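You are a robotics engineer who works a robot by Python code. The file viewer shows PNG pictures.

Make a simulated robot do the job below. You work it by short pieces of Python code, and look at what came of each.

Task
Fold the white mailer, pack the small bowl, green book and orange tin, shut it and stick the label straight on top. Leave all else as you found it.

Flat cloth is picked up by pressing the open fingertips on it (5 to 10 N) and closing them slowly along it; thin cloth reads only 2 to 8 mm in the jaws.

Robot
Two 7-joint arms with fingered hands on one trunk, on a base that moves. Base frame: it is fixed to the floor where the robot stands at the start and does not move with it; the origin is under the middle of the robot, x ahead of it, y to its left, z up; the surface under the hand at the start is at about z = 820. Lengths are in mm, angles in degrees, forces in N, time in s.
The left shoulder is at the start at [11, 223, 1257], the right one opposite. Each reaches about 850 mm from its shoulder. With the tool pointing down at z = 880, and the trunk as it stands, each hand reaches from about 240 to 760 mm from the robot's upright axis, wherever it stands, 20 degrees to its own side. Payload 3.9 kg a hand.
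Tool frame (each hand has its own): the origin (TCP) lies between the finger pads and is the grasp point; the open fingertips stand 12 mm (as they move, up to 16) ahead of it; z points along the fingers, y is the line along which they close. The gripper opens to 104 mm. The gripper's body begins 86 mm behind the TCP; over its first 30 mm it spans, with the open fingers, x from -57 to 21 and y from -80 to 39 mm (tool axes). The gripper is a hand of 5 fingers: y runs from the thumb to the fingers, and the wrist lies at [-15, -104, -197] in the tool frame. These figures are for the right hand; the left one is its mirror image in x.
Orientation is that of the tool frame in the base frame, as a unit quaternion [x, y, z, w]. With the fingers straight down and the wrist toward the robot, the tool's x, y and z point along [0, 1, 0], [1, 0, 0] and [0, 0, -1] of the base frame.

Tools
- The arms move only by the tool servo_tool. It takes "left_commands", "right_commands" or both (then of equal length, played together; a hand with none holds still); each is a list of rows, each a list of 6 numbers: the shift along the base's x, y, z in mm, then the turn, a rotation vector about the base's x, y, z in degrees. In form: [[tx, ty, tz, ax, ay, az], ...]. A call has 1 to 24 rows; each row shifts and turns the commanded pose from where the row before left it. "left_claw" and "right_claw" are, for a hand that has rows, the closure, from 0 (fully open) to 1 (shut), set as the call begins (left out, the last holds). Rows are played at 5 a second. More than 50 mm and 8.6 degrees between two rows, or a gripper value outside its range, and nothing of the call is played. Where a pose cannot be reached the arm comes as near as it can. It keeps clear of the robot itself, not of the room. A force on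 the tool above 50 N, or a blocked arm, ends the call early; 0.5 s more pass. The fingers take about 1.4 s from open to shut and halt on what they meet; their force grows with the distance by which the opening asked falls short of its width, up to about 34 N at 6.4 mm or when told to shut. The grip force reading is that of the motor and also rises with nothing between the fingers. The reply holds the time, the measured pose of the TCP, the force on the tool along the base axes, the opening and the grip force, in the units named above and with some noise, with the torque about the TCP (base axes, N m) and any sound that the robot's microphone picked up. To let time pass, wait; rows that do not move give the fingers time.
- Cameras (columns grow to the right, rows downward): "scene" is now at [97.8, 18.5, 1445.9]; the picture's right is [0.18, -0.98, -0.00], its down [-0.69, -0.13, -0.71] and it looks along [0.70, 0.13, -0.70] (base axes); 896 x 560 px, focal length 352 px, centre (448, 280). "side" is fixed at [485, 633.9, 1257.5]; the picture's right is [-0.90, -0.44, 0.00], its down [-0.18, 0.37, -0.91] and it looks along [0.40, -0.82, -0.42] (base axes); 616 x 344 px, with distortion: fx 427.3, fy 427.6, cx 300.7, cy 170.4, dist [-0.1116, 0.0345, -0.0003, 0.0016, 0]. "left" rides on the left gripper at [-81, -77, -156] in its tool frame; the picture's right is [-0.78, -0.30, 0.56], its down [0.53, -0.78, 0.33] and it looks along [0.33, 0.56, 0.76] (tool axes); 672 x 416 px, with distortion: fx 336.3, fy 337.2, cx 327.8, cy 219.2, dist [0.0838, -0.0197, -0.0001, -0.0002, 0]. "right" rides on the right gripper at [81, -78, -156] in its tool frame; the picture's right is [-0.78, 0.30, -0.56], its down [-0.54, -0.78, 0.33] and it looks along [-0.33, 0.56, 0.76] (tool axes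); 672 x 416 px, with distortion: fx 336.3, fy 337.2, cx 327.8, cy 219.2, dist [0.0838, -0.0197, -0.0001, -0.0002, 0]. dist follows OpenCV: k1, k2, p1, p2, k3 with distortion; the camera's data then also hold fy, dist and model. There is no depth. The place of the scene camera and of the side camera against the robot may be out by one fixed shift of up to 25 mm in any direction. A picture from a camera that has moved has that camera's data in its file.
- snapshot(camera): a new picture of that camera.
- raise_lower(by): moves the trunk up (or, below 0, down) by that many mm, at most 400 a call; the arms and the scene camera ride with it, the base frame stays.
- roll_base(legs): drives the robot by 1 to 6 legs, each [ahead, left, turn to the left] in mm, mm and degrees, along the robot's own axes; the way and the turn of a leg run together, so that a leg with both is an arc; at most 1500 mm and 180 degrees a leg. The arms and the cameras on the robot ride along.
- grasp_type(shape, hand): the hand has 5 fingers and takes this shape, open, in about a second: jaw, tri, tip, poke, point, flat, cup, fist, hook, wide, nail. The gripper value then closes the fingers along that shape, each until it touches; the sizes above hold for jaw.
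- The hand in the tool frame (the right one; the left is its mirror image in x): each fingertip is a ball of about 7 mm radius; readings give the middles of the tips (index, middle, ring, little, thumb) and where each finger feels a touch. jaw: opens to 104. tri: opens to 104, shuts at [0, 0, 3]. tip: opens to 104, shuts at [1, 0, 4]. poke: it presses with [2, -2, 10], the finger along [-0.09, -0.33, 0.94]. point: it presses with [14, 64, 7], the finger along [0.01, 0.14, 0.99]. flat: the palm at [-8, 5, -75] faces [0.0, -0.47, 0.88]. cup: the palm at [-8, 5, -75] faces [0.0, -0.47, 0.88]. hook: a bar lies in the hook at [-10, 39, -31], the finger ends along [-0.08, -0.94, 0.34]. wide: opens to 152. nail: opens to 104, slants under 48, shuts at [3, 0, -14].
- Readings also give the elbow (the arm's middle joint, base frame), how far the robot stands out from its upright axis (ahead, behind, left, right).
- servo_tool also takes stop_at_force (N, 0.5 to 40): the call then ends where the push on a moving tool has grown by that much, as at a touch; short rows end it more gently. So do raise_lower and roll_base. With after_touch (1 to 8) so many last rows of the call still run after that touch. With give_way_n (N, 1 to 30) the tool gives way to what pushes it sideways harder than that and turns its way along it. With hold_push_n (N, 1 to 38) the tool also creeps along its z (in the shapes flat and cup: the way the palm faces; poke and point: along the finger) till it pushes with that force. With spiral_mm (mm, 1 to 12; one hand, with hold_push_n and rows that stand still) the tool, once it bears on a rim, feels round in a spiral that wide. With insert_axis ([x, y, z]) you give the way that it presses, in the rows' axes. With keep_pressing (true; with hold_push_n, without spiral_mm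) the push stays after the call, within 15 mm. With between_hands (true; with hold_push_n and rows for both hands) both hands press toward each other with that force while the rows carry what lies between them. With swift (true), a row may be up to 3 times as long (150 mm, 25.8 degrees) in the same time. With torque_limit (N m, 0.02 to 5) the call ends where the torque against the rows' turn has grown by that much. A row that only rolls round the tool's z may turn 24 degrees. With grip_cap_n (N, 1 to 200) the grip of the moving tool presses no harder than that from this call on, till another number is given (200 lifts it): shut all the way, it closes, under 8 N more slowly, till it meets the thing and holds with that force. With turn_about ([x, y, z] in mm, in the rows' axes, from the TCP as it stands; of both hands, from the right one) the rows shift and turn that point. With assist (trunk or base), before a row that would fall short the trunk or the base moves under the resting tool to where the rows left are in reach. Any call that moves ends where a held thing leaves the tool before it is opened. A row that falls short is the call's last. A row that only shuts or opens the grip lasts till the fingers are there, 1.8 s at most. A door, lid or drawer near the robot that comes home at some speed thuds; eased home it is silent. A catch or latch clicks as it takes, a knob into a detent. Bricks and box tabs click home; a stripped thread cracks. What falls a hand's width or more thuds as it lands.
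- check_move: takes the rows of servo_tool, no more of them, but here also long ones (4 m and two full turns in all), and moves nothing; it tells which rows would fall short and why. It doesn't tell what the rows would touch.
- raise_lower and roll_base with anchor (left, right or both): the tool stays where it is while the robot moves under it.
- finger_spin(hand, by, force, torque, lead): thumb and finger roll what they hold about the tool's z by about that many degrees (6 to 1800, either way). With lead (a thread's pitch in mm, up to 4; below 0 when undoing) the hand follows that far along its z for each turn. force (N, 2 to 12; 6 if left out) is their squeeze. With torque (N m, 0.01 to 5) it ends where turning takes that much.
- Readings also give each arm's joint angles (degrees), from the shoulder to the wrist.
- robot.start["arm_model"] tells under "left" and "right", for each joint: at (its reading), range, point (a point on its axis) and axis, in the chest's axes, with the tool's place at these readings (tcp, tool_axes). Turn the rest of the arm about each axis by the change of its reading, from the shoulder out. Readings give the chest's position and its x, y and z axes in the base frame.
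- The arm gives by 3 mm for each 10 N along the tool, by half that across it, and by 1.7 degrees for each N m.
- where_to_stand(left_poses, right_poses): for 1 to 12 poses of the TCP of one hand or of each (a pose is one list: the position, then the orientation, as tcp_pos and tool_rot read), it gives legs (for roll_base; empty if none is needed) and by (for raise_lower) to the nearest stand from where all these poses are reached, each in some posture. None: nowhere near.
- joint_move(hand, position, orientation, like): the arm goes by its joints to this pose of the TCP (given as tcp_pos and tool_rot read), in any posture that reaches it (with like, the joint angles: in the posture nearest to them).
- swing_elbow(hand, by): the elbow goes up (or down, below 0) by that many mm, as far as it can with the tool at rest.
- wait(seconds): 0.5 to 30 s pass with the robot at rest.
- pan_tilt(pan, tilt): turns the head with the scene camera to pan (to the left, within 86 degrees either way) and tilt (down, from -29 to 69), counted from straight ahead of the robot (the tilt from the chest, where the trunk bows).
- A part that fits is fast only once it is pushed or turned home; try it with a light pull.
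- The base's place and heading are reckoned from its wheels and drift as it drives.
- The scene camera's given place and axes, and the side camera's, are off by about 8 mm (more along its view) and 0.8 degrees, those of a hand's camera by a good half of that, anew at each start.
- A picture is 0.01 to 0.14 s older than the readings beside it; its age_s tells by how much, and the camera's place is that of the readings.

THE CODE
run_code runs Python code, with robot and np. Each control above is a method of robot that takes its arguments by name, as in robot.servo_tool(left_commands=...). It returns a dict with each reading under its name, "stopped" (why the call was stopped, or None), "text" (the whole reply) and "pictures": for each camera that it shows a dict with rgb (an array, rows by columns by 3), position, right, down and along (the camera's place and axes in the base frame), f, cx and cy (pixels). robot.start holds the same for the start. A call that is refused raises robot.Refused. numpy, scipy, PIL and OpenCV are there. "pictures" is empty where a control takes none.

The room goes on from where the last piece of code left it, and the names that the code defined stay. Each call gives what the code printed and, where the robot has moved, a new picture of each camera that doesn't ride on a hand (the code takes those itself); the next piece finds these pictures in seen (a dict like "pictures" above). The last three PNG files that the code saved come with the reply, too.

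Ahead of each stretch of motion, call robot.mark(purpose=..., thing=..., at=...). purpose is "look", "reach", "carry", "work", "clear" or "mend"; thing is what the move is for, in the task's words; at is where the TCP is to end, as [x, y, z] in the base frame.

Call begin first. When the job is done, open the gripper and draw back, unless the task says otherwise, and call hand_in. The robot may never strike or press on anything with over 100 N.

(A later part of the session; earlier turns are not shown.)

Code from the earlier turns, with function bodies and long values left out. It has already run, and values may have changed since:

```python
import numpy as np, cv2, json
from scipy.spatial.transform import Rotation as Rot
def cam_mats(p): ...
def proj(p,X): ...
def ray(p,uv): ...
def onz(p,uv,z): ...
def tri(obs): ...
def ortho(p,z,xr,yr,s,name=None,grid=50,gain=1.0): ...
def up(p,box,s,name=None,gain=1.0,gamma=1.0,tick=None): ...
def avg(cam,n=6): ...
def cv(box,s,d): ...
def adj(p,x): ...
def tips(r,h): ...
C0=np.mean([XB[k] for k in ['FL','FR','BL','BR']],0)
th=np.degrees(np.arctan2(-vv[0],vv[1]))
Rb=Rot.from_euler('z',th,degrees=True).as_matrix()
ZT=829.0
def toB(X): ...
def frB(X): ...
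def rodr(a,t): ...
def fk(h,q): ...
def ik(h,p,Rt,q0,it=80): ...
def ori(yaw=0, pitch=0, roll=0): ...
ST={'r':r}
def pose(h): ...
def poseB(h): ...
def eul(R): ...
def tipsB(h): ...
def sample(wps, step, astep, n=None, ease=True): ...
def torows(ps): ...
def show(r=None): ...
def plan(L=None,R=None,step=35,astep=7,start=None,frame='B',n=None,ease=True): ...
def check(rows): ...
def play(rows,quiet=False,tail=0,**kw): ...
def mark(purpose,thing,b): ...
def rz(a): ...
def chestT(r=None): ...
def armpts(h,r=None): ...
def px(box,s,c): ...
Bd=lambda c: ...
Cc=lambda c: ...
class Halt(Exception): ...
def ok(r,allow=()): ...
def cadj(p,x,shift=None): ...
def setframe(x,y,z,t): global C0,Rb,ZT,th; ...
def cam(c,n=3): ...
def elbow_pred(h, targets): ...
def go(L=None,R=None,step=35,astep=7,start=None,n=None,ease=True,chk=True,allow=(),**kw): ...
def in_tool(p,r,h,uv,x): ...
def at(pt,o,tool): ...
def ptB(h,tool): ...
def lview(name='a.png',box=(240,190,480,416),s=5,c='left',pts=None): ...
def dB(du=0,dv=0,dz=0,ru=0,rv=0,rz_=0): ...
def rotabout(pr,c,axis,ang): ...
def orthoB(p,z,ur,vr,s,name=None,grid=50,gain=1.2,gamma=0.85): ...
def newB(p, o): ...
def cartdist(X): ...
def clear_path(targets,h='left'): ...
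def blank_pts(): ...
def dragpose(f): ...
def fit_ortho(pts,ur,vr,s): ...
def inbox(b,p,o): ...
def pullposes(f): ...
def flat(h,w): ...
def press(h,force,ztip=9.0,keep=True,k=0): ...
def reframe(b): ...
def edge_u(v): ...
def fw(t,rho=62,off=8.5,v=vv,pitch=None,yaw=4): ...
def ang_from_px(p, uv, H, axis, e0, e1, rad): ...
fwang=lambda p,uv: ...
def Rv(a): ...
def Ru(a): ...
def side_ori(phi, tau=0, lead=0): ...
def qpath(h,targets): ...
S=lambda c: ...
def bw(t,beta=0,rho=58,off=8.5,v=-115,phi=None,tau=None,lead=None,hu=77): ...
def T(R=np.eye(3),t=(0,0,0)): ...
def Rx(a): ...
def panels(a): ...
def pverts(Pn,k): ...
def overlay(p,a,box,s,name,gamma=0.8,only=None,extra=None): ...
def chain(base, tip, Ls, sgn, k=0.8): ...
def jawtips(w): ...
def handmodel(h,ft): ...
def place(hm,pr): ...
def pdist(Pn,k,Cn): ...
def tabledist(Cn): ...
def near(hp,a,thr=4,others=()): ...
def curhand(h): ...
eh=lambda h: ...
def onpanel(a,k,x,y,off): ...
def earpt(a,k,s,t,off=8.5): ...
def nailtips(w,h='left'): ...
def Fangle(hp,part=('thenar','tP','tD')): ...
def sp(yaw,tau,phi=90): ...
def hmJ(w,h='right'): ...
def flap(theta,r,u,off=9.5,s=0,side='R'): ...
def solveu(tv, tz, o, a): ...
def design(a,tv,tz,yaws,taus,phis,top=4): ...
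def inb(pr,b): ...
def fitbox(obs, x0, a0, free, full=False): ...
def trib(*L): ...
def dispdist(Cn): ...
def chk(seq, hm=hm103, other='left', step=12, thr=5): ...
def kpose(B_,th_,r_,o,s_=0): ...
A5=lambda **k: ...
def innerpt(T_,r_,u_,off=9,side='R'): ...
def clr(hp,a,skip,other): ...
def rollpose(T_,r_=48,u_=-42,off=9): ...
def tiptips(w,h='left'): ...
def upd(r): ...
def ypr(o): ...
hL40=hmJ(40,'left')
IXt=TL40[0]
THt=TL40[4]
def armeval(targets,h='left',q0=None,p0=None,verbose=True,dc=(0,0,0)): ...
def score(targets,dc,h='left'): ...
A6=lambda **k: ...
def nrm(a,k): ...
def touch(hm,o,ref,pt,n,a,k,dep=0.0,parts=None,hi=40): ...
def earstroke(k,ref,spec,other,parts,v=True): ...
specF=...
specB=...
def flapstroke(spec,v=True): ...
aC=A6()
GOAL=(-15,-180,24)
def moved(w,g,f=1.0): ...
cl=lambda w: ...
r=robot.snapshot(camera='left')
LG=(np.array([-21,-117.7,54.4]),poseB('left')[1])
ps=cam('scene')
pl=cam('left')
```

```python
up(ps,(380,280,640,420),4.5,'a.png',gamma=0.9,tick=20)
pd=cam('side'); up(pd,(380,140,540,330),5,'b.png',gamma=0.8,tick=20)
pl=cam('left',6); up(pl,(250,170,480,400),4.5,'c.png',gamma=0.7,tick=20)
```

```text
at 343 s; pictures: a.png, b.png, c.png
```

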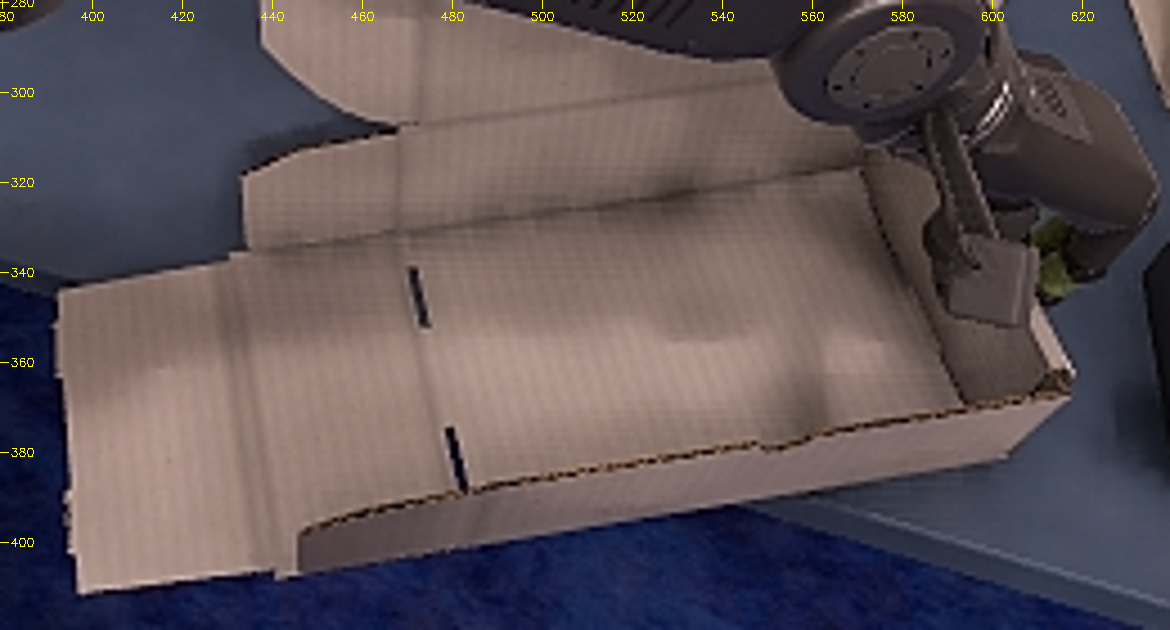

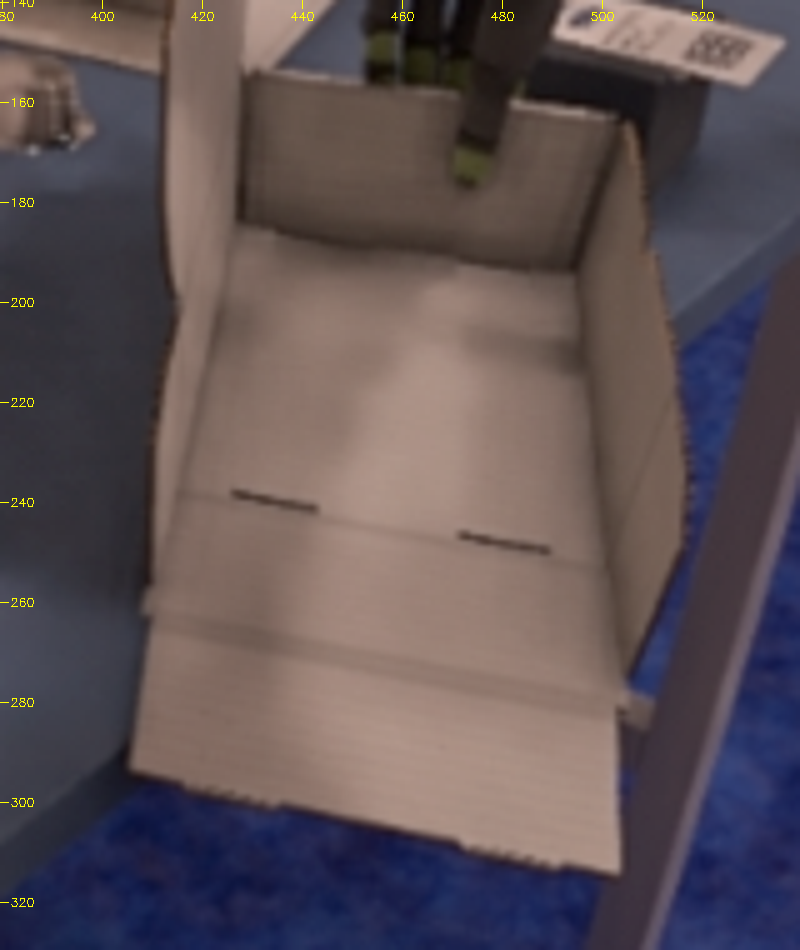

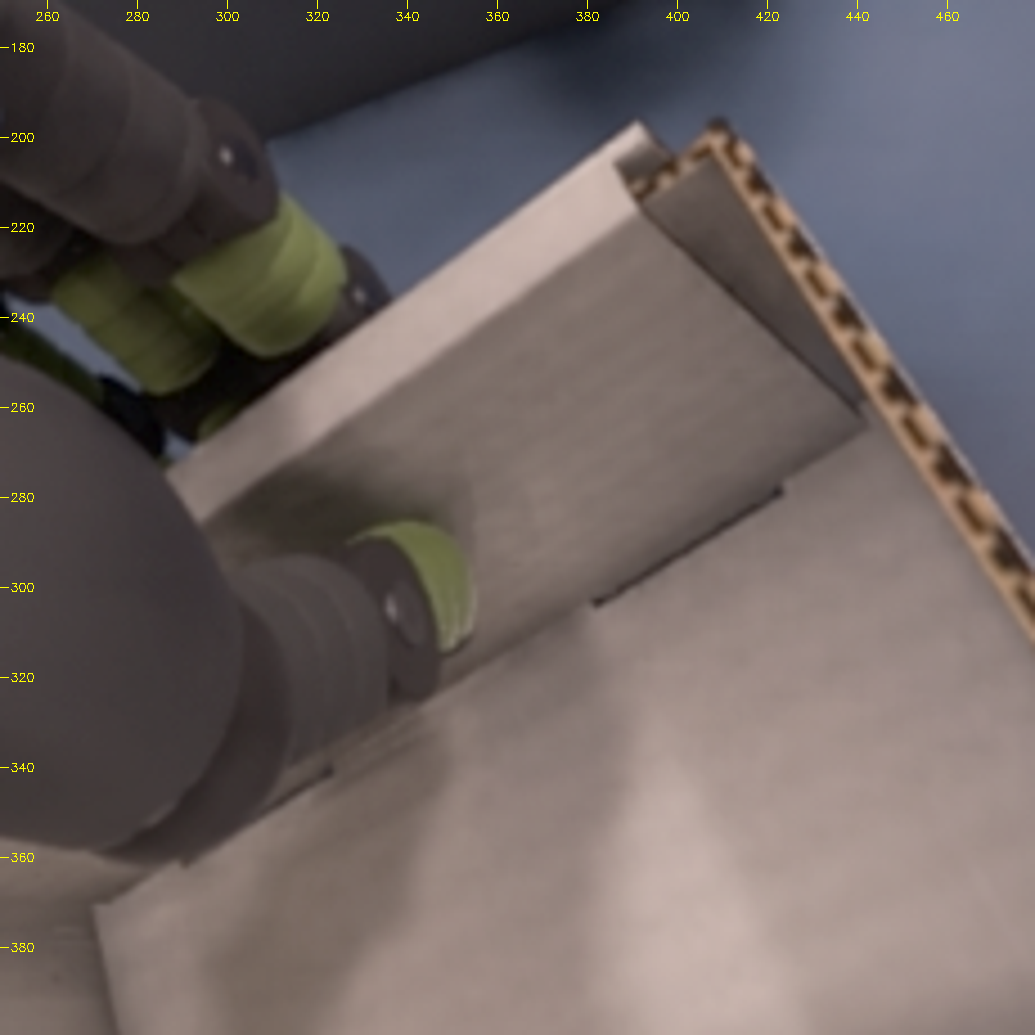

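```python
obs=[(ps,(380,280),4.5,[('inL',74.5,-71,58,289),('inL',74.5,71,79,594),('outL',78,-78.5,230,254),('outL',78,78.5,276,579),('base',56,112.5,412,268),('base',26,112.5,425,327),('base',-26,112.5,449,427),('front',0,118,1004,457),('front',77,118,1070,394),('base',76,-112,862,167),('back',78,118,400,129),('eBL',72,-60,243,177),('eFL',72,60,299,533)]),
(pd,(380,140),5,[('inL',74.5,-71,130,768),('inL',74.5,71,622,876),('base',56,112.5,231,493),('base',26,112.5,318,509),('base',-26,112.5,459,535),('base',-56,112.5,550,550),('stripR',7,74.5,250,73),('stripR',7,-74.5,617,118)]),
(pl,(250,170),4.5,[('front',77,118,718,122),('base',-56,-111,782,490),('base',-26,-111,595,605),('base',26,-111,332,770),('base',56,-111,185,863),('inR',0,-74,640,210)])]
z,aN=fitbox(obs,(-10,0,2),A6(),['F','B','oR','oL','eFL','eBL'])
reframe(z[:3]); show(ST['r']); print([ (v,round(edge_u(v),1)) for v in (-120,0,120,200,280)], th)
F1=(C0[0],C0[1],ZT,th)
```

```text
pose [-4.   2.7  2.3] {'F': 84.0, 'B': 87.4, 'oR': 89.7, 'oL': 0.4, 'eFL': -2.9, 'eBL': 1.5} rms 1.07 max 2.4
t 343.2 stopped None
l B [ -24.7 -117.4   54.9] ypr [-93.1   1.6  -0. ] F [0.5 0.3 0.5] M [-0.   -0.02  0.  ] w 4.8 g 7.9 jaw
r B [-158.5 -159.1  189.1] ypr [13.8  0.2 10.2] F [ 0.9 -0.   0.6] M [-0.01  0.    0.01] w 103.8 g 0.0 jaw
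  | left_touch: [[-6.6, 2.6, 4.5], [9.9, 1.8, 4.2], [26.5, 0.7, -0.3], -, [-0.2, -7.1, 2.6]]
  | left joints allow a turn about the tool's z of: [0.0, 0.0]
  | stops so far: 2
[(-120, np.float64(-129.3)), (0, np.float64(-68.4)), (120, np.float64(-7.6)), (200, np.float64(33.0)), (280, np.float64(73.6))] 6.429006711444077
at 343 s; pictures: none, as the robot has not moved
```

```python
aC=A6(F=84,B=87.4,oR=89.7,eFL=-2,eBL=1)
A6=lambda **k:dict(dict(F=84,B=87.3,L=-2,oR=89.5,sR=90,iR=90,eFR=90,eBR=90),**k)
SF=earstroke('eFL',THt,specF,{},('t',),v=False); SB=earstroke('eBL',IXt,specB,{'eFL':88},('i','m','r','l'),v=False)
W=lambda p,*y:(np.array(p,float),ori(*y))
def integ(rows,start):
    out=[start]
    for r_ in rows:
        p,R=out[-1]; out.append((p+Rb.T@np.array(r_[:3]),Rot.from_rotvec(Rb.T@np.array(r_[3:]),degrees=True).as_matrix()@R))
    return out
def simrows(rows,a,hl,hr,thr=8,sl=None,sr=None):
    n=len(next(iter(rows.values()))); Ls=integ(rows.get('left_commands',[[0]*6]*n),sl or poseB('left')); Rs=integ(rows.get('right_commands',[[0]*6]*n),sr or poseB('right'))
    for i,(l,r_) in enumerate(zip(Ls,Rs)):
        pl_,pr_=place(hl,l),place(hr,r_); s1=near(pl_,a,thr=thr,others=[pr_]) if 'left_commands' in rows else ''; s2=near(pr_,a,thr=thr,others=[] if s1 else [pl_]) if 'right_commands' in rows else ''
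        if s1 or s2: print(i,'L',l[0].round(),s1,'| R',r_[0].round(),s2)
hR50=hmJ(50); RH=W((-5,-48,24),45,0,0)
LA=[W((-25,-116,98),-93,2,0),W((-35,-20,135),-70,3,-3),W((-62,150,120),-22,5,-12),W((-69,165,100),-15,5,-12)]
rows0={'left_commands':[dB(),dB(0,0,10),dB(0,1,30)],'right_commands':[dB()]*3}
st={'left':(poseB('left')[0]+[0,1,40],poseB('left')[1])}
r1=plan(L=LA[1:],R=[W((-130,-135,180),20,0,8),W((-30,-65,125),42,0,0),W((-5,-48,85),45,0,0),RH],start=st,step=32,astep=7)
rows={k:rows0[k]+r1[k] for k in r1}; print(len(rows['left_commands']))
simrows(rows,aC,hL40,hR50); check(rows)
RHp=place(hR50,W((-5,-48,11),45,0,0))
for a,w in SF+SB:
    s_=near(place(hL40,w),None,others=[RHp])
    if s_: print(w[0].round(),s_)
armeval(LA[1:]+[w for a,w in SF[::2]]);
```

```text
16
CHECK: every row is in reach
left fingertips at the last pose, as now bent (base frame): [[447.0, -10.0, 919.0], [450.0, 6.0, 915.0], [451.0, 23.0, 914.0], [453.0, 40.0, 924.0], [428.0, -1.0, 916.0]]
right fingertips at the last pose, as now bent (base frame): [[557.0, -155.0, 841.0], [570.0, -165.0, 840.0], [583.0, -175.0, 843.0], [594.0, -187.0, 863.0], [487.0, -252.0, 842.0]]
[-35. -20. 135.] [-70.   3.  -3.] q [ 76.  20. -98. 102.  46. -49.  51.] err 0.0 cart 262 elbow [ 503.  227. 1200.] J6 [ 463.  -68. 1146.]
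[-62. 150. 120.] [-22.   5. -12.] q [ 46.  40. -85. 136.   7. -87.  95.] err 0.0 cart 105 elbow [ 425.  361. 1100.] J6 [ 345.   70. 1120.]
[-69. 165. 100.] [-15.   5. -12.] q [ 41.  39. -85. 135.   1. -92. 100.] err 0.0 cart 81 elbow [ 408.  362. 1079.] J6 [ 326.   71. 1100.]
[-63. 165.  47.] [-15.   5. -12.] q [ 34.  40. -85. 127.  -6. -83. 100.] err 0.0 cart 59 elbow [ 384.  370. 1061.] J6 [ 333.   72. 1047.]
[-18. 154.  52.] [-15.   5. -12.] q [ 36.  39. -79. 122.   0. -78.  95.] err 0.0 cart 62 elbow [ 392.  368. 1067.] J6 [ 378.   66. 1052.]
[  1. 111.  54.] [-15.   5. -12.] q [ 37.  32. -76. 115.   3. -78.  91.] err 0.0 cart 63 elbow [ 402.  328. 1055.] J6 [ 402.   25. 1054.]
[-17.  67.  54.] [-25.  10. -12.] q [ 37.  28. -78. 112.  -2. -72.  86.] err 0.0 cart 65 elbow [ 401.  305. 1045.] J6 [ 389.    2. 1043.]
at 343 s; pictures: scene, side
```

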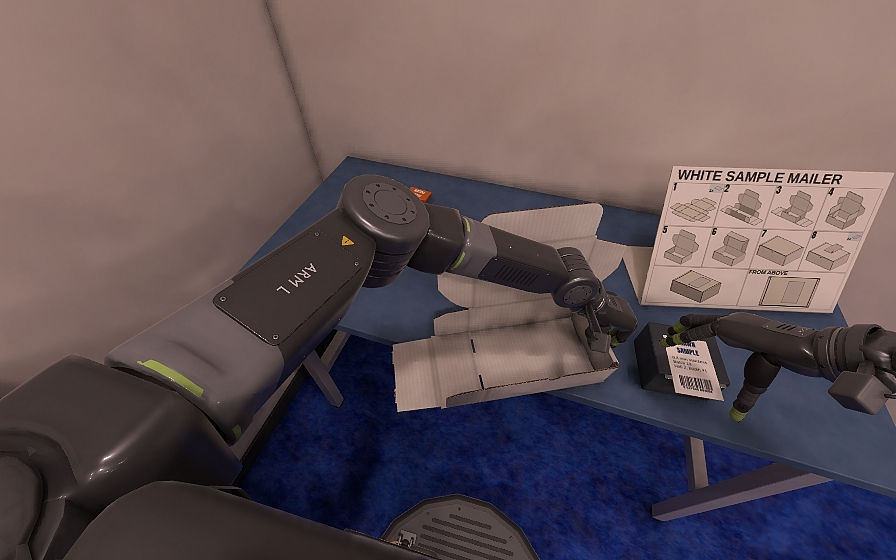

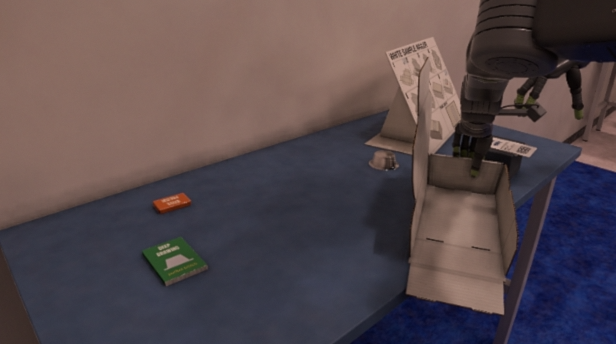

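```python
mark('reach','white mailer: hold the floor, reach the left ears',(-69,165,100))
rows={k:[dB()]+v for k,v in rows.items()}
ok(play(rows,left_claw=cl(40),right_claw=cl(50)))
print(ST['r']['left_elbow'],ST['r']['left_joint angles'],cartdist(np.array(ST['r']['left_elbow']))-88)
mark('work','white mailer: hold the floor down',(-5,-48,11))
press('right',24)
print(tipsB('right').round(1)); print(tipsB('left').round(1))
ps=cam('scene'); overlay(ps,aC,(380,200,680,430),4,'b.png')
pl=cam('left'); overlay(pl,aC,(150,120,600,416),2.6,'a.png',gamma=0.6,only=['front','eFL','eBL','outL','inL','back','base'])
```

```text
t 349.3 stopped None
l B [-64.9 164.4  99.3] ypr [-14.8   5.1 -12.2] F [-0.2  0.   0. ] M [ 0.01  0.01 -0.05] w 38.7 g 0.0 jaw
r B [ -4.5 -46.7  24. ] ypr [44.9  0.1  0.1] F [-0.5  0.2  0.1] M [0.03 0.02 0.01] w 49.7 g 0.1 jaw
  | left joints allow a turn about the tool's z of: [360.0, -60.0]
  | right joints allow a turn about the tool's z of: [150.0, -140.0]
  | stops so far: 2
[459.7, 341.1, 1142.3] [60.0, 37.9, -104.7, 135.1, 6.5, -90.9, 115.8] [158.41374589]
t 350.9 stopped None
l B [-67.3 166.3 100.3] ypr [-14.7   5.2 -12.1] F [0.2 0.6 0. ] M [ 0.02 -0.03  0.  ] w 38.7 g 0.0 jaw
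r B [ -3.5 -45.4  14.7] ypr [44.8  0.3 -0. ] F [-1.9 -1.7 25.2] M [-0.2   0.45  0.04] w 51.7 g 0.0 jaw
  | left_mean force: [-0.09, -0.03, 0.19]
  | right_mean force: [-2.9, -1.45, 25.63]
  | right_still pressing with: 24
  | right_touch: [[10.2, 33.0, 11.6], [-7.9, 32.4, 12.4], -, -, [3.4, -38.6, 12.6]]
  | right joints allow a turn about the tool's z of: [140.0, -130.0]
  | stops so far: 2
[[ 14.9 -19.2  10.9]
 [ 27.7 -30.1  11.1]
 [ 39.7 -41.8  15. ]
 [ 51.  -50.7  27.2]
 [-28.4 -69.9  11.9]]
[[-43.4 153.4 100.3]
 [-38.  168.8  96.4]
 [-32.7 184.7  97.2]
 [-28.7 201.4 106. ]
 [-94.1 172.8  95.2]]
at 351 s; pictures: scene, side, b.png, a.png
```

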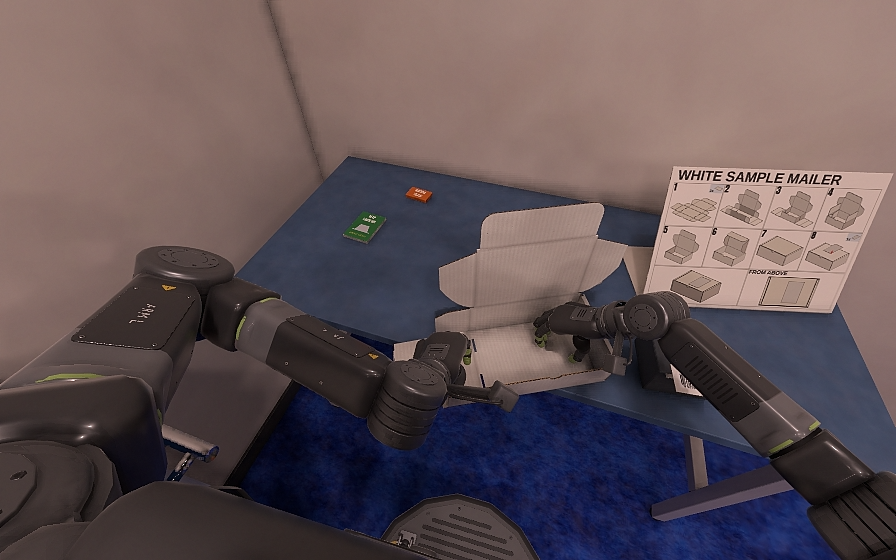

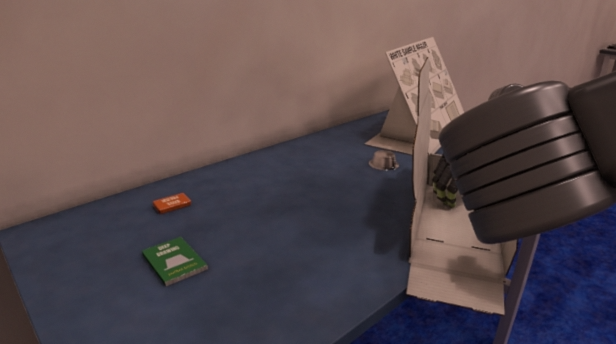

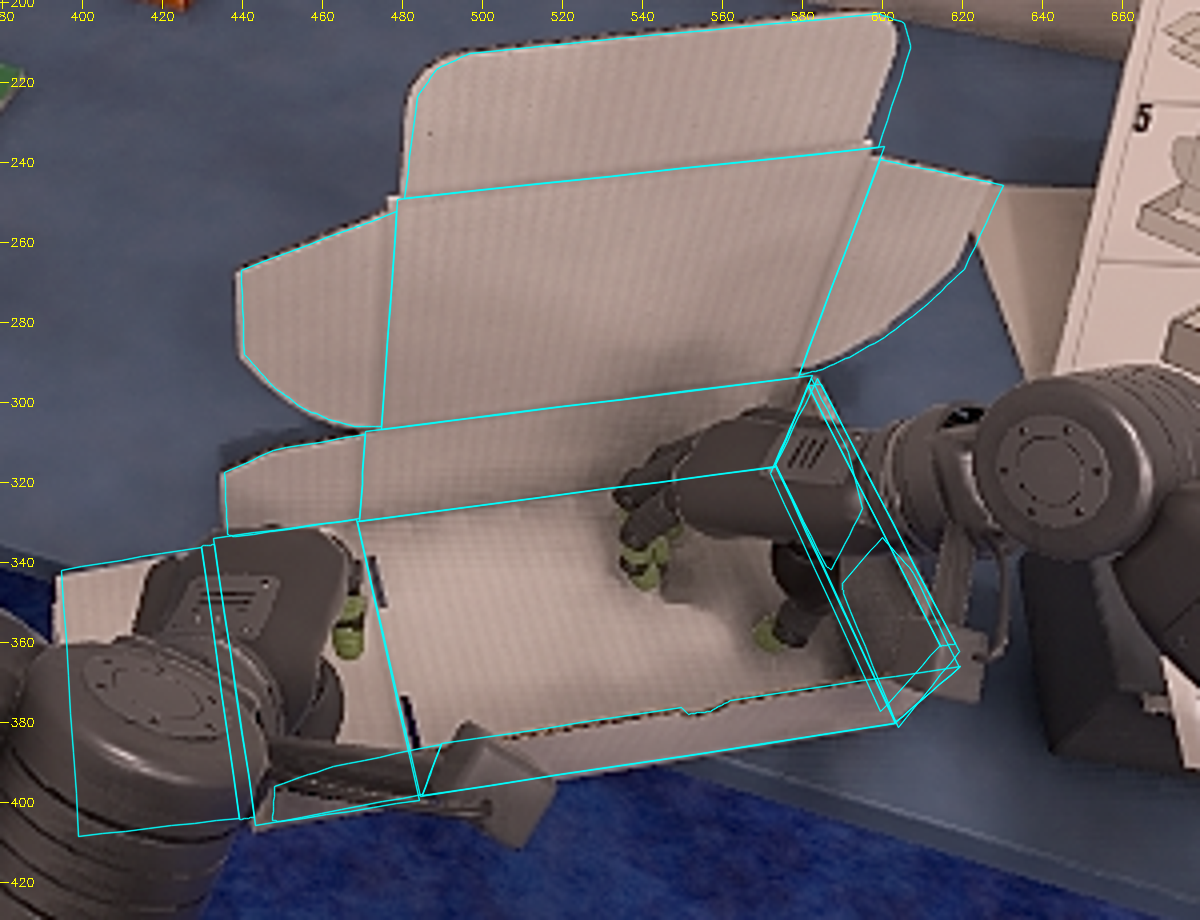

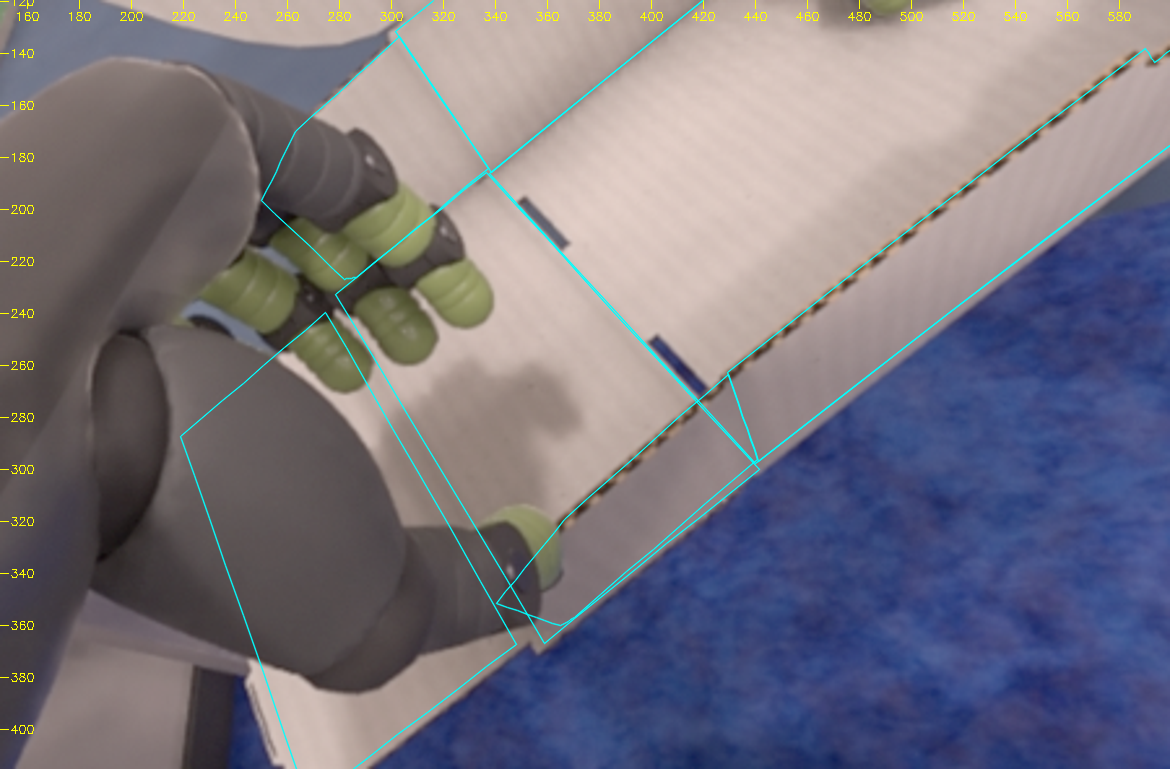

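```python
mark('work','white mailer: fold the front left ear in',SF[-1][1][0])
Lw=[W((-75,166,80),-15,5,-12),W((-72,166,50),-15,5,-12)]+[w for a,w in SF[1:]]
go(L=Lw,step=17,astep=6,allow=())
print(ST['r']['left_elbow'],cartdist(np.array(ST['r']['left_elbow']))-88); print(tipsB('left').round(1))
pl=cam('left'); overlay(pl,SF[-1][0],(150,120,600,416),2.6,'a.png',gamma=0.6,only=['front','eFL','eBL','outL','back','base'])
```

```text
t 355.0 stopped None
l B [-16.8  65.8  53.5] ypr [-25.    9.7 -11.9] F [0.8 0.8 0. ] M [-0.03  0.03 -0.01] w 41.0 g 0.1 jaw
r B [ -1.9 -44.8  15.1] ypr [45.   0.6 -0.6] F [-1.4  0.5 26.3] M [-0.22  0.27  0.07] w 55.8 g 0.0 jaw
  | left_touch: [-, -, -, -, [-8.7, -43.1, -17.3]]
  | right_still pressing with: 24
  | right_touch: [[10.4, 38.3, 12.2], [-7.9, 29.9, 12.0], -, -, [3.6, -43.8, 10.4]]
  | left joints allow a turn about the tool's z of: [350.0, -100.0]
  | stops so far: 2
[474.7, 274.3, 1130.6] [173.76450907]
[[  4.3  48.8  55.6]
 [ 12.6  62.8  51.8]
 [ 20.6  77.5  52.8]
 [ 26.9  93.6  61.5]
 [-41.5  76.9  45.6]]
at 355 s; pictures: scene, side, a.png
```

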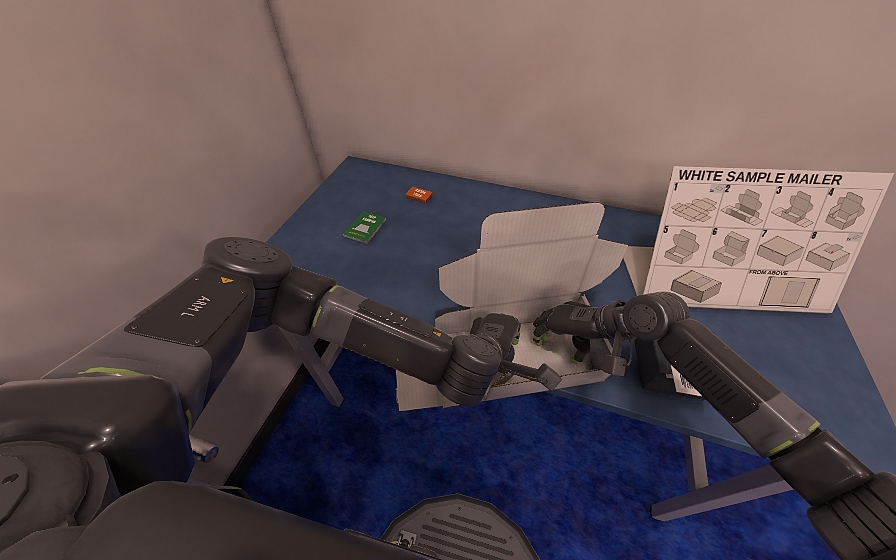

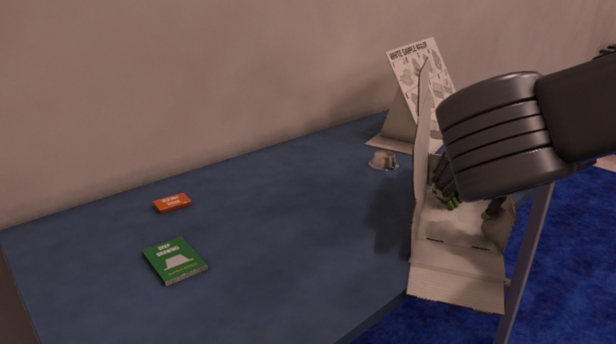

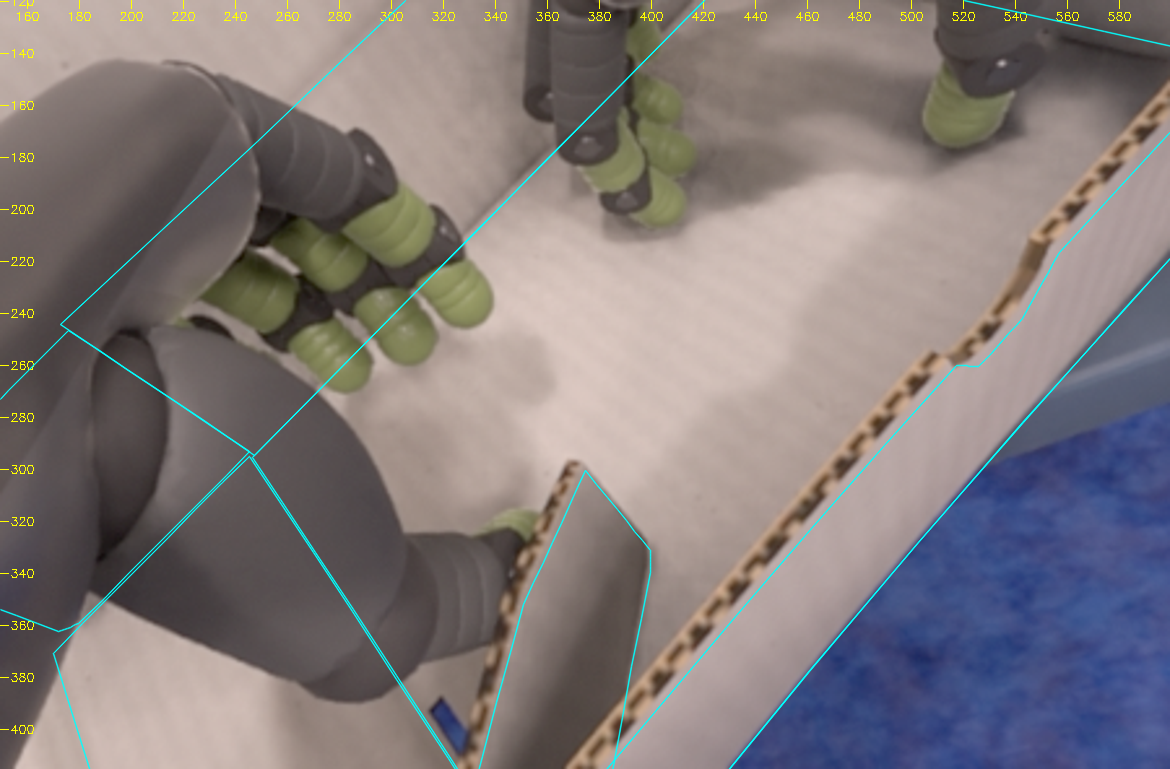

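```python
aE=A6(eFL=88,eBL=1,F=85.5)
Lw=[W((0,100,54),-20,7,-12),W((8,150,52),-15,5,-15),W((28,212,45),-15,5,-22),W((50,220,43),-15,5,-22),W((70,213,42),-15,5,-22),W((69,189,41),-15,5,-22)]
chk([(aE,Lw[1])]+[(aE,w) for w in Lw[2:]],hm=hL40,other='right',thr=8)
armeval(Lw[2::3])
mark('reach','white mailer: back left ear',Lw[-1][0])
go(L=Lw,step=24,astep=6)
print(ST['r']['left_elbow'],cartdist(np.array(ST['r']['left_elbow']))-88); print(tipsB('left').round(1))
pl=cam('left'); overlay(pl,aE,(150,120,670,416),2.3,'a.png',gamma=0.6,only=['front','eFL','eBL','outL','back','base','dL'])
ps=cam('scene'); overlay(ps,aE,(380,260,640,430),4.5,'b.png')
```

```text
[ 60. 216.  42.] eBL:{iD: 6} 
[ 70. 205.  42.] eBL:{iD: 8} 
[ 69. 197.  41.] eBL:{iD: 7} 
[ 69. 189.  41.] eBL:{iD: 7} 
[ 28. 212.  45.] [-15.   5. -22.] q [ 41.  56. -85. 120.   1. -52. 106.] err 0.0 cart 117 elbow [ 385.  444. 1131.] J6 [ 423.  160. 1033.]
[ 69. 189.  41.] [-15.   5. -22.] q [ 42.  52. -81. 111.   7. -48. 100.] err 0.0 cart 117 elbow [ 398.  423. 1120.] J6 [ 467.  142. 1029.]
t 357.9 stopped None
l B [ 68.4 188.6  41.2] ypr [-15.    5.1 -21.9] F [0.7 0.3 0.8] M [ 0.03 -0.   -0.01] w 40.1 g 0.1 jaw
r B [ -1.5 -45.2  15.3] ypr [44.9  0.6 -0.3] F [-1.  -0.9 26.4] M [-0.14  0.31  0.06] w 47.4 g 0.1 jaw
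  | right_still pressing with: 24
  | right_touch: [[10.3, 32.2, 12.3], [-7.1, 30.6, 12.2], -, -, [4.2, -36.5, 12.0]]
  | left joints allow a turn about the tool's z of: [330.0, -120.0]
  | stops so far: 2
[439.3, 408.3, 1169.5] [171.72661847]
[[ 92.  175.2  42.3]
 [ 97.4 189.6  35.7]
 [103.1 205.3  33.7]
 [107.8 223.2  39.4]
 [ 41.6 194.6  36.2]]
at 358 s; pictures: scene, side, a.png, b.png
```

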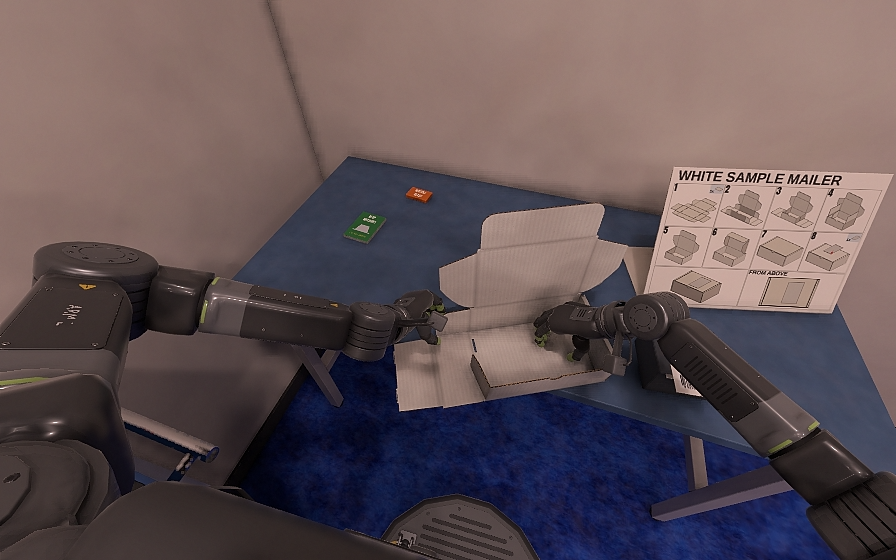

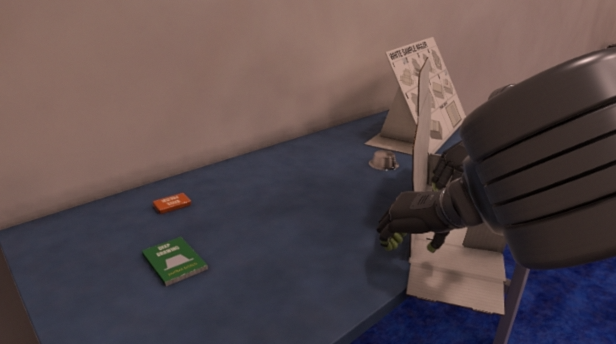

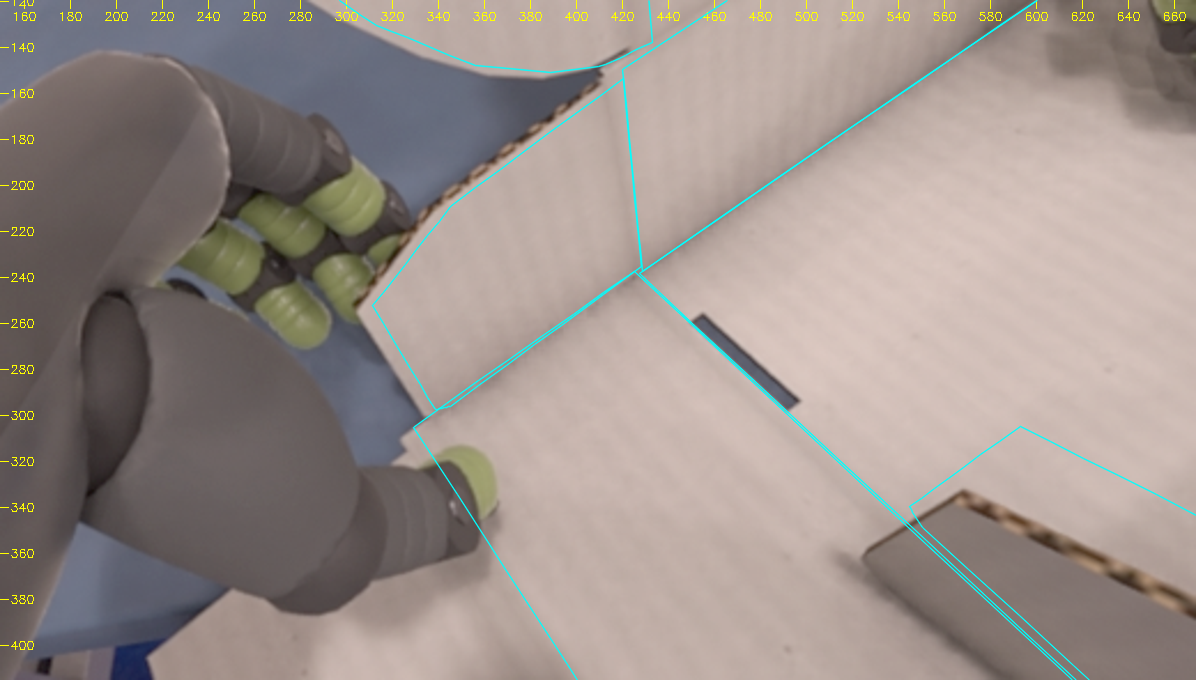

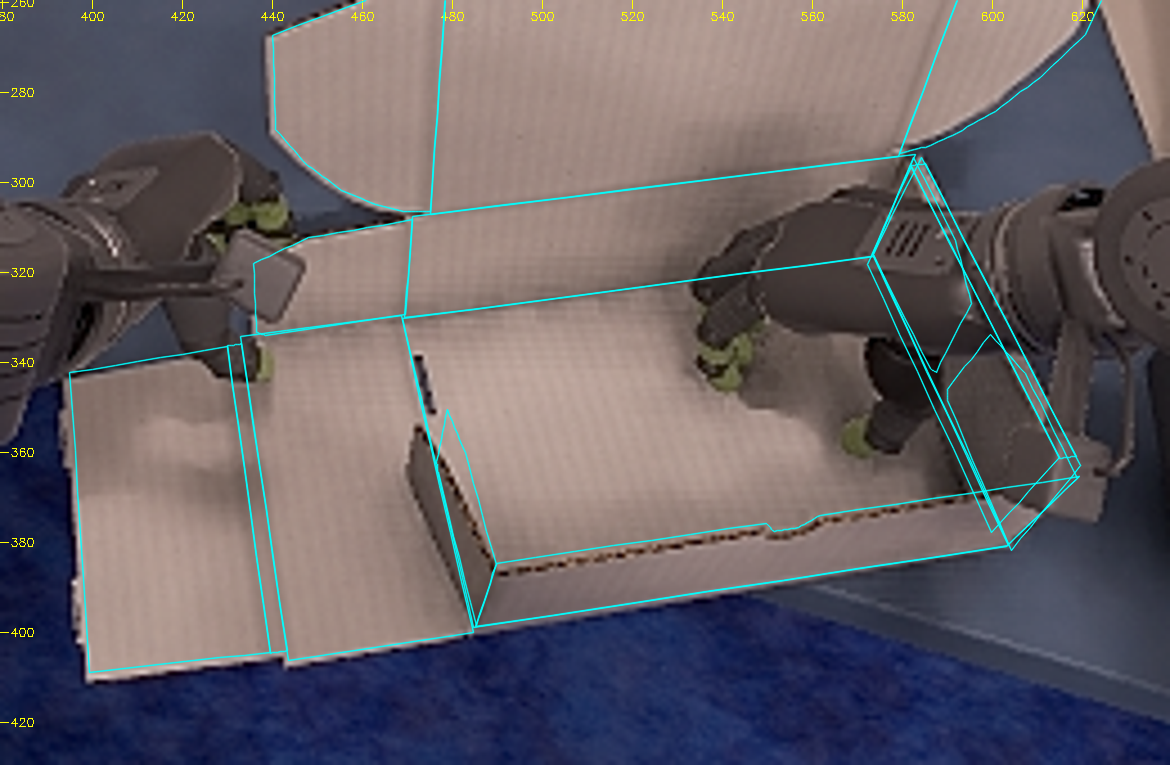

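```python
specB2=specB[1:-1]+[(148,55,42,(0,9,-12)),(168,55,42,(0,16,-12))]
SB=earstroke('eBL',IXt,specB2,{'eFL':79},('i','m','r','l'))
mark('work','white mailer: fold the back left ear in',SB[-1][1][0])
go(L=[w for a,w in SB],step=16,astep=5)
print(ST['r']['left_elbow'],cartdist(np.array(ST['r']['left_elbow']))-88); print(tipsB('left').round(1))
pl=cam('left'); overlay(pl,SB[-1][0],(150,120,670,416),2.3,'a.png',gamma=0.6,only=['front','eFL','eBL','outL','back','base','dL'])
```

```text
25 [ 39. 185.  43.] (-15, 5, -20) iD 0.0 | eBL:{iM: 7, iD: 0}
50 [ 17. 171.  44.] (-12, 5, -16) iD -0.5 | eBL:{iM: 5, iD: 0}
75 [  3. 151.  45.] (-10, 5, -14) iD -0.5 | eBL:{iM: 3, iD: -1}
100 [ -2. 126.  46.] (-8, 5, -12) iD -0.5 | eFL:{tP: -1, tD: -8} eBL:{iP: 6, iM: 0, iD: 0}
125 [  2. 104.  45.] (-5, 5, -12) iM 2.0 | eFL:{thenar: 5, tP: 0, tD: 5} eBL:{iP: 5, iM: 0, iD: 0}
148 [14. 84. 43.] (0, 9, -12) iM 3.0 | eBL:{iP: 6, iM: 0, iD: 0, mM: 6, mD: 6}
168 [31. 73. 39.] (0, 16, -12) mM 3.0 | back:{mM: 7, mD: 7, rM: 6, rD: 6} eBL:{iP: 7, iM: 0, iD: 0, mP: 6, mM: 0, mD: 0, rP: 7, rM: 2, rD: 2}
t 360.9 stopped None
l B [31.1 71.5 37.4] ypr [  0.5  16.2 -12.2] F [-3.3  2.6  1. ] M [-0.07 -0.12  0.13] w 39.5 g 0.0 jaw
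r B [ -0.6 -44.9  14.1] ypr [44.9  0.1 -0.3] F [ 2.1 -0.5 22.9] M [-0.13  0.29 -0.03] w 51.6 g 0.1 jaw
  | left_touch: [-, [10.6, 53.6, -18.4], -, -, [-5.6, -47.0, -42.0]]
  | right_still pressing with: 24
  | right_touch: [[9.2, 36.0, 11.6], [-6.5, 32.3, 12.2], -, -, [4.0, -35.9, 11.8]]
  | left joints allow a turn about the tool's z of: [360.0, -80.0]
  | stops so far: 2
[464.4, 233.3, 1104.3] [170.08560876]
[[ 57.1  65.3  42.5]
 [ 56.6  82.4  39.3]
 [ 59.8  98.3  39.8]
 [ 57.6 115.5  48.3]
 [  5.2  70.6  27. ]]
at 361 s; pictures: scene, side, a.png
```

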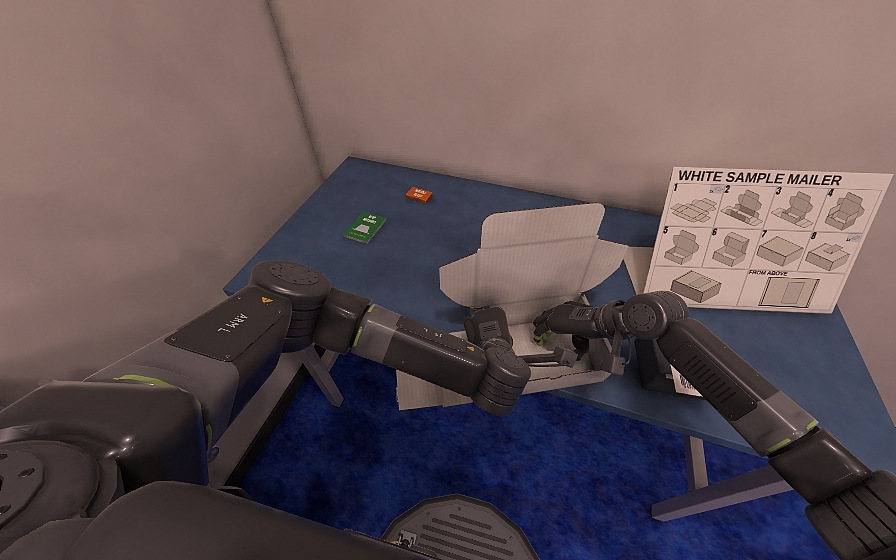

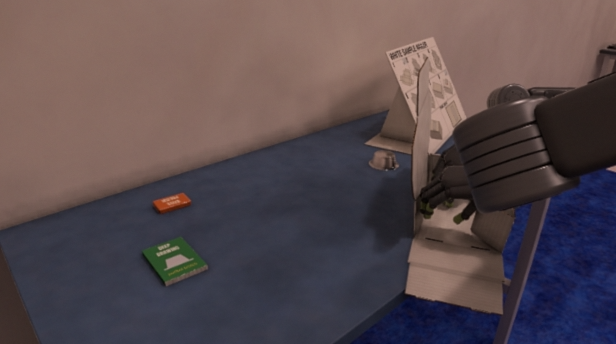

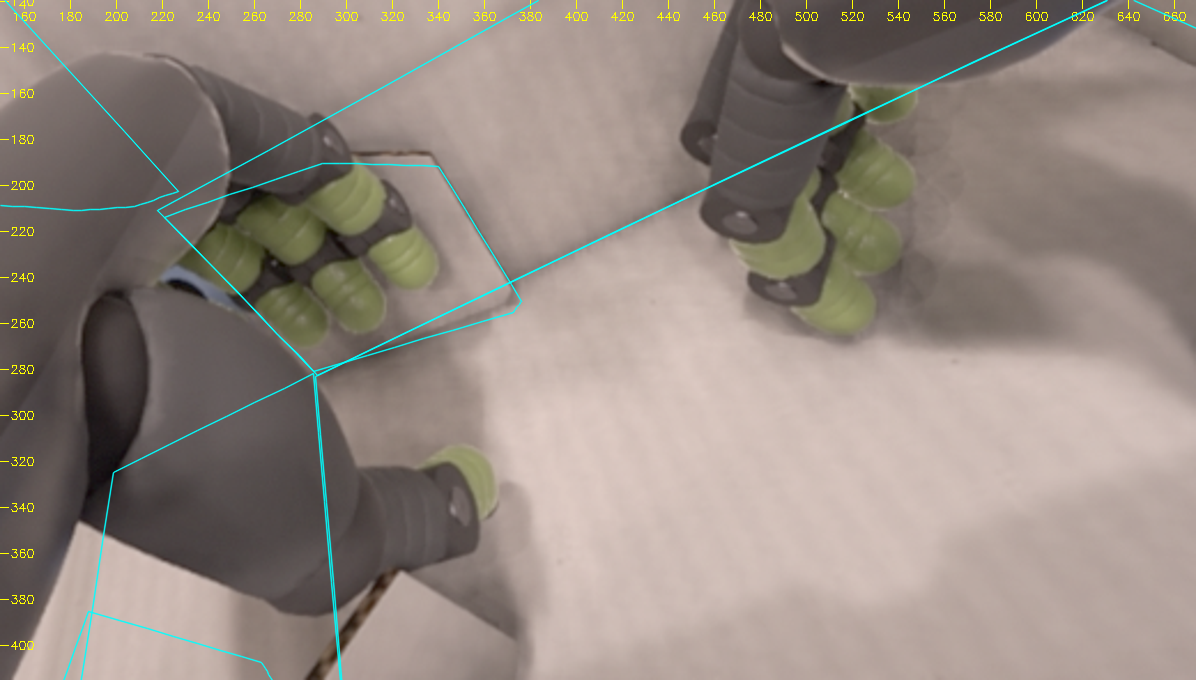

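```python
specS=[(0,0,48,-10,(-18,0,-48)),(15,0,48,-10,(-18,0,-48)),(30,0,47,-10,(-22,4,-47)),(50,0,44,-12,(-38,16,-39)),(70,0,40,-14,(-60,28,-22)),(90,0,36,-16,(-80,32,-8)),(90,30,35,-17,(-88,28,-2)),(90,60,33,-17,(-90,20,0)),(90,90,32,-17,(-90,10,0)),(90,115,33,-17,(-90,3,0)),(90,140,42,-17,(-90,0,0)),(90,152,58,-17,(-90,0,0))]
SS=flapstroke(specS[:7])
o0=SS[0][1][1]; p0=SS[0][1][0]
EX=[W((10,90,45),0,9,-12),W((-1,125,50),-5,5,-15),W((-8,180,55),-10,3,-25),W((-25,300,42),-18,0,-45),(p0+[0,50,25],o0),(p0+[0,40,-8],o0),(p0+[0,0,-6],o0)]
aE=A6(eFL=79,eBL=90)
chk([(aE,w) for w in EX[2:]],hm=hL40,other='right',thr=10)
armeval(EX+[w for a,w in SS]);
print(ST['r']['left_joint angles'])
```

```text
0 0 [-33. 267. -40.] (-18, 0, -48) iP 31.0 ix [-10. 252. -38.] th [-60. 274. -42.] | inL:{iP: 0, iM: 3}
15 0 [-33. 270.   7.] (-18, 0, -48) iP 19.5 ix [-10. 255.   9.] th [-60. 276.   5.] | inL:{iP: 0, iM: 0}
30 0 [-32. 259.  47.] (-22, 4, -47) iM 11.0 ix [-10. 243.  51.] th [-58. 268.  43.] | inL:{iP: 0, iM: 0, iD: 5}
50 0 [-28. 235.  82.] (-38, 16, -39) iM 7.5 ix [-12. 214.  90.] th [-49. 250.  72.] | inL:{iP: 1, iM: 0, iD: 2}
70 0 [-20. 197. 103.] (-60, 28, -22) iM 3.5 ix [-14. 173. 115.] th [-33. 217.  88.] | inL:{iP: 3, iM: 0, iD: 0, mP: 6, mM: 4, mD: 4}
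90 0 [-14. 152. 110.] (-80, 32, -8) mM 0.0 ix [-16. 128. 122.] th [-18. 174.  93.] | inL:{iM: 1, iD: 0, mM: 0, mD: 0, rM: 2, rD: 2}
90 30 [-12. 131. 110.] (-88, 28, -2) mD 0.5 ix [-17. 106. 120.] th [-13. 154.  95.] | inL:{iD: 0, mM: 7, mD: 0, rD: 3}
[-33. 267. -46.] inL:{iP: 3, iM: 9} 
[10. 90. 45.] [  0.   9. -12.] q [ 52.  23. -95. 106.   4. -91. 117.] err 0.0 cart 134 elbow [ 447.  265. 1088.] J6 [ 386.  -27. 1036.]
[ -1. 125.  50.] [ -5.   5. -15.] q [ 47.  33. -90. 115.   3. -83. 112.] err 0.0 cart 102 elbow [ 431.  326. 1087.] J6 [ 388.   28. 1047.]
[ -8. 180.  55.] [-10.   3. -25.] q [ 39.  50. -85. 124.  -2. -63. 113.] err 0.0 cart 96 elbow [ 391.  419. 1108.] J6 [ 389.  124. 1042.]
[-25. 300.  42.] [-18.  -0. -45.] q [ -4.  72. -48. 117. -31.  -9. 139.] err 0.0 cart 36 elbow [ 278.  525. 1165.] J6 [394. 305. 991.]
[-33. 317. -15.] [-18.  -0. -48.] q [-19.  60. -32. 104. -23.   4. 121.] err 0.0 cart -17 elbow [ 226.  509. 1109.] J6 [385. 328. 926.]
[-33. 307. -48.] [-18.  -0. -48.] q [-15.  54. -36.  97. -19.   6. 114.] err 0.0 cart -13 elbow [ 226.  491. 1083.] J6 [386. 318. 893.]
[-33. 267. -46.] [-18.  -0. -48.] q [ -8.  52. -43.  99. -15.  -0. 111.] err 0.0 cart -3 elbow [ 244.  477. 1070.] J6 [391. 278. 895.]
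[-33. 267. -40.] [-18.  -0. -48.] q [ -8.  53. -43. 100. -13.  -1. 110.] err 0.0 cart 10 elbow [ 245.  480. 1074.] J6 [391. 278. 901.]
[-33. 270.   7.] [-18.  -0. -48.] q [ -8.  60. -42. 110.  -7.  -6. 108.] err 0.0 cart 21 elbow [ 254.  501. 1105.] J6 [390. 281. 948.]
[-32. 259.  47.] [-22.   4. -47.] q [ -6.  64. -43. 116.  -4.  -7. 104.] err 0.0 cart 44 elbow [ 266.  509. 1125.] J6 [396. 275. 983.]
[-28. 235.  82.] [-38.  16. -39.] q [ 11.  68. -56. 118.  -3.  -2.  92.] err 0.0 cart 60 elbow [ 305.  506. 1147.] J6 [ 422.  262. 1011.]
[-20. 197. 103.] [-60.  28. -22.] q [ 32.  66. -74. 117.  -8.   0.  80.] err 0.0 cart 89 elbow [ 349.  487. 1155.] J6 [ 449.  229. 1031.]
[-14. 152. 110.] [-80.  32.  -8.] q [ 50.  59. -89. 112. -13.   4.  75.] err 0.0 cart 116 elbow [ 398.  451. 1163.] J6 [ 480.  187. 1039.]
[-12. 131. 110.] [-88.  28.  -2.] q [  66.   54. -105.  111.  -14.    1.   78.] err 0.0 cart 172 elbow [ 437.  421. 1192.] J6 [ 493.  157. 1055.]
[57.5, 17.8, -104.2, 99.9, 1.5, -91.2, 124.9]
at 361 s; pictures: none, as the robot has not moved
```

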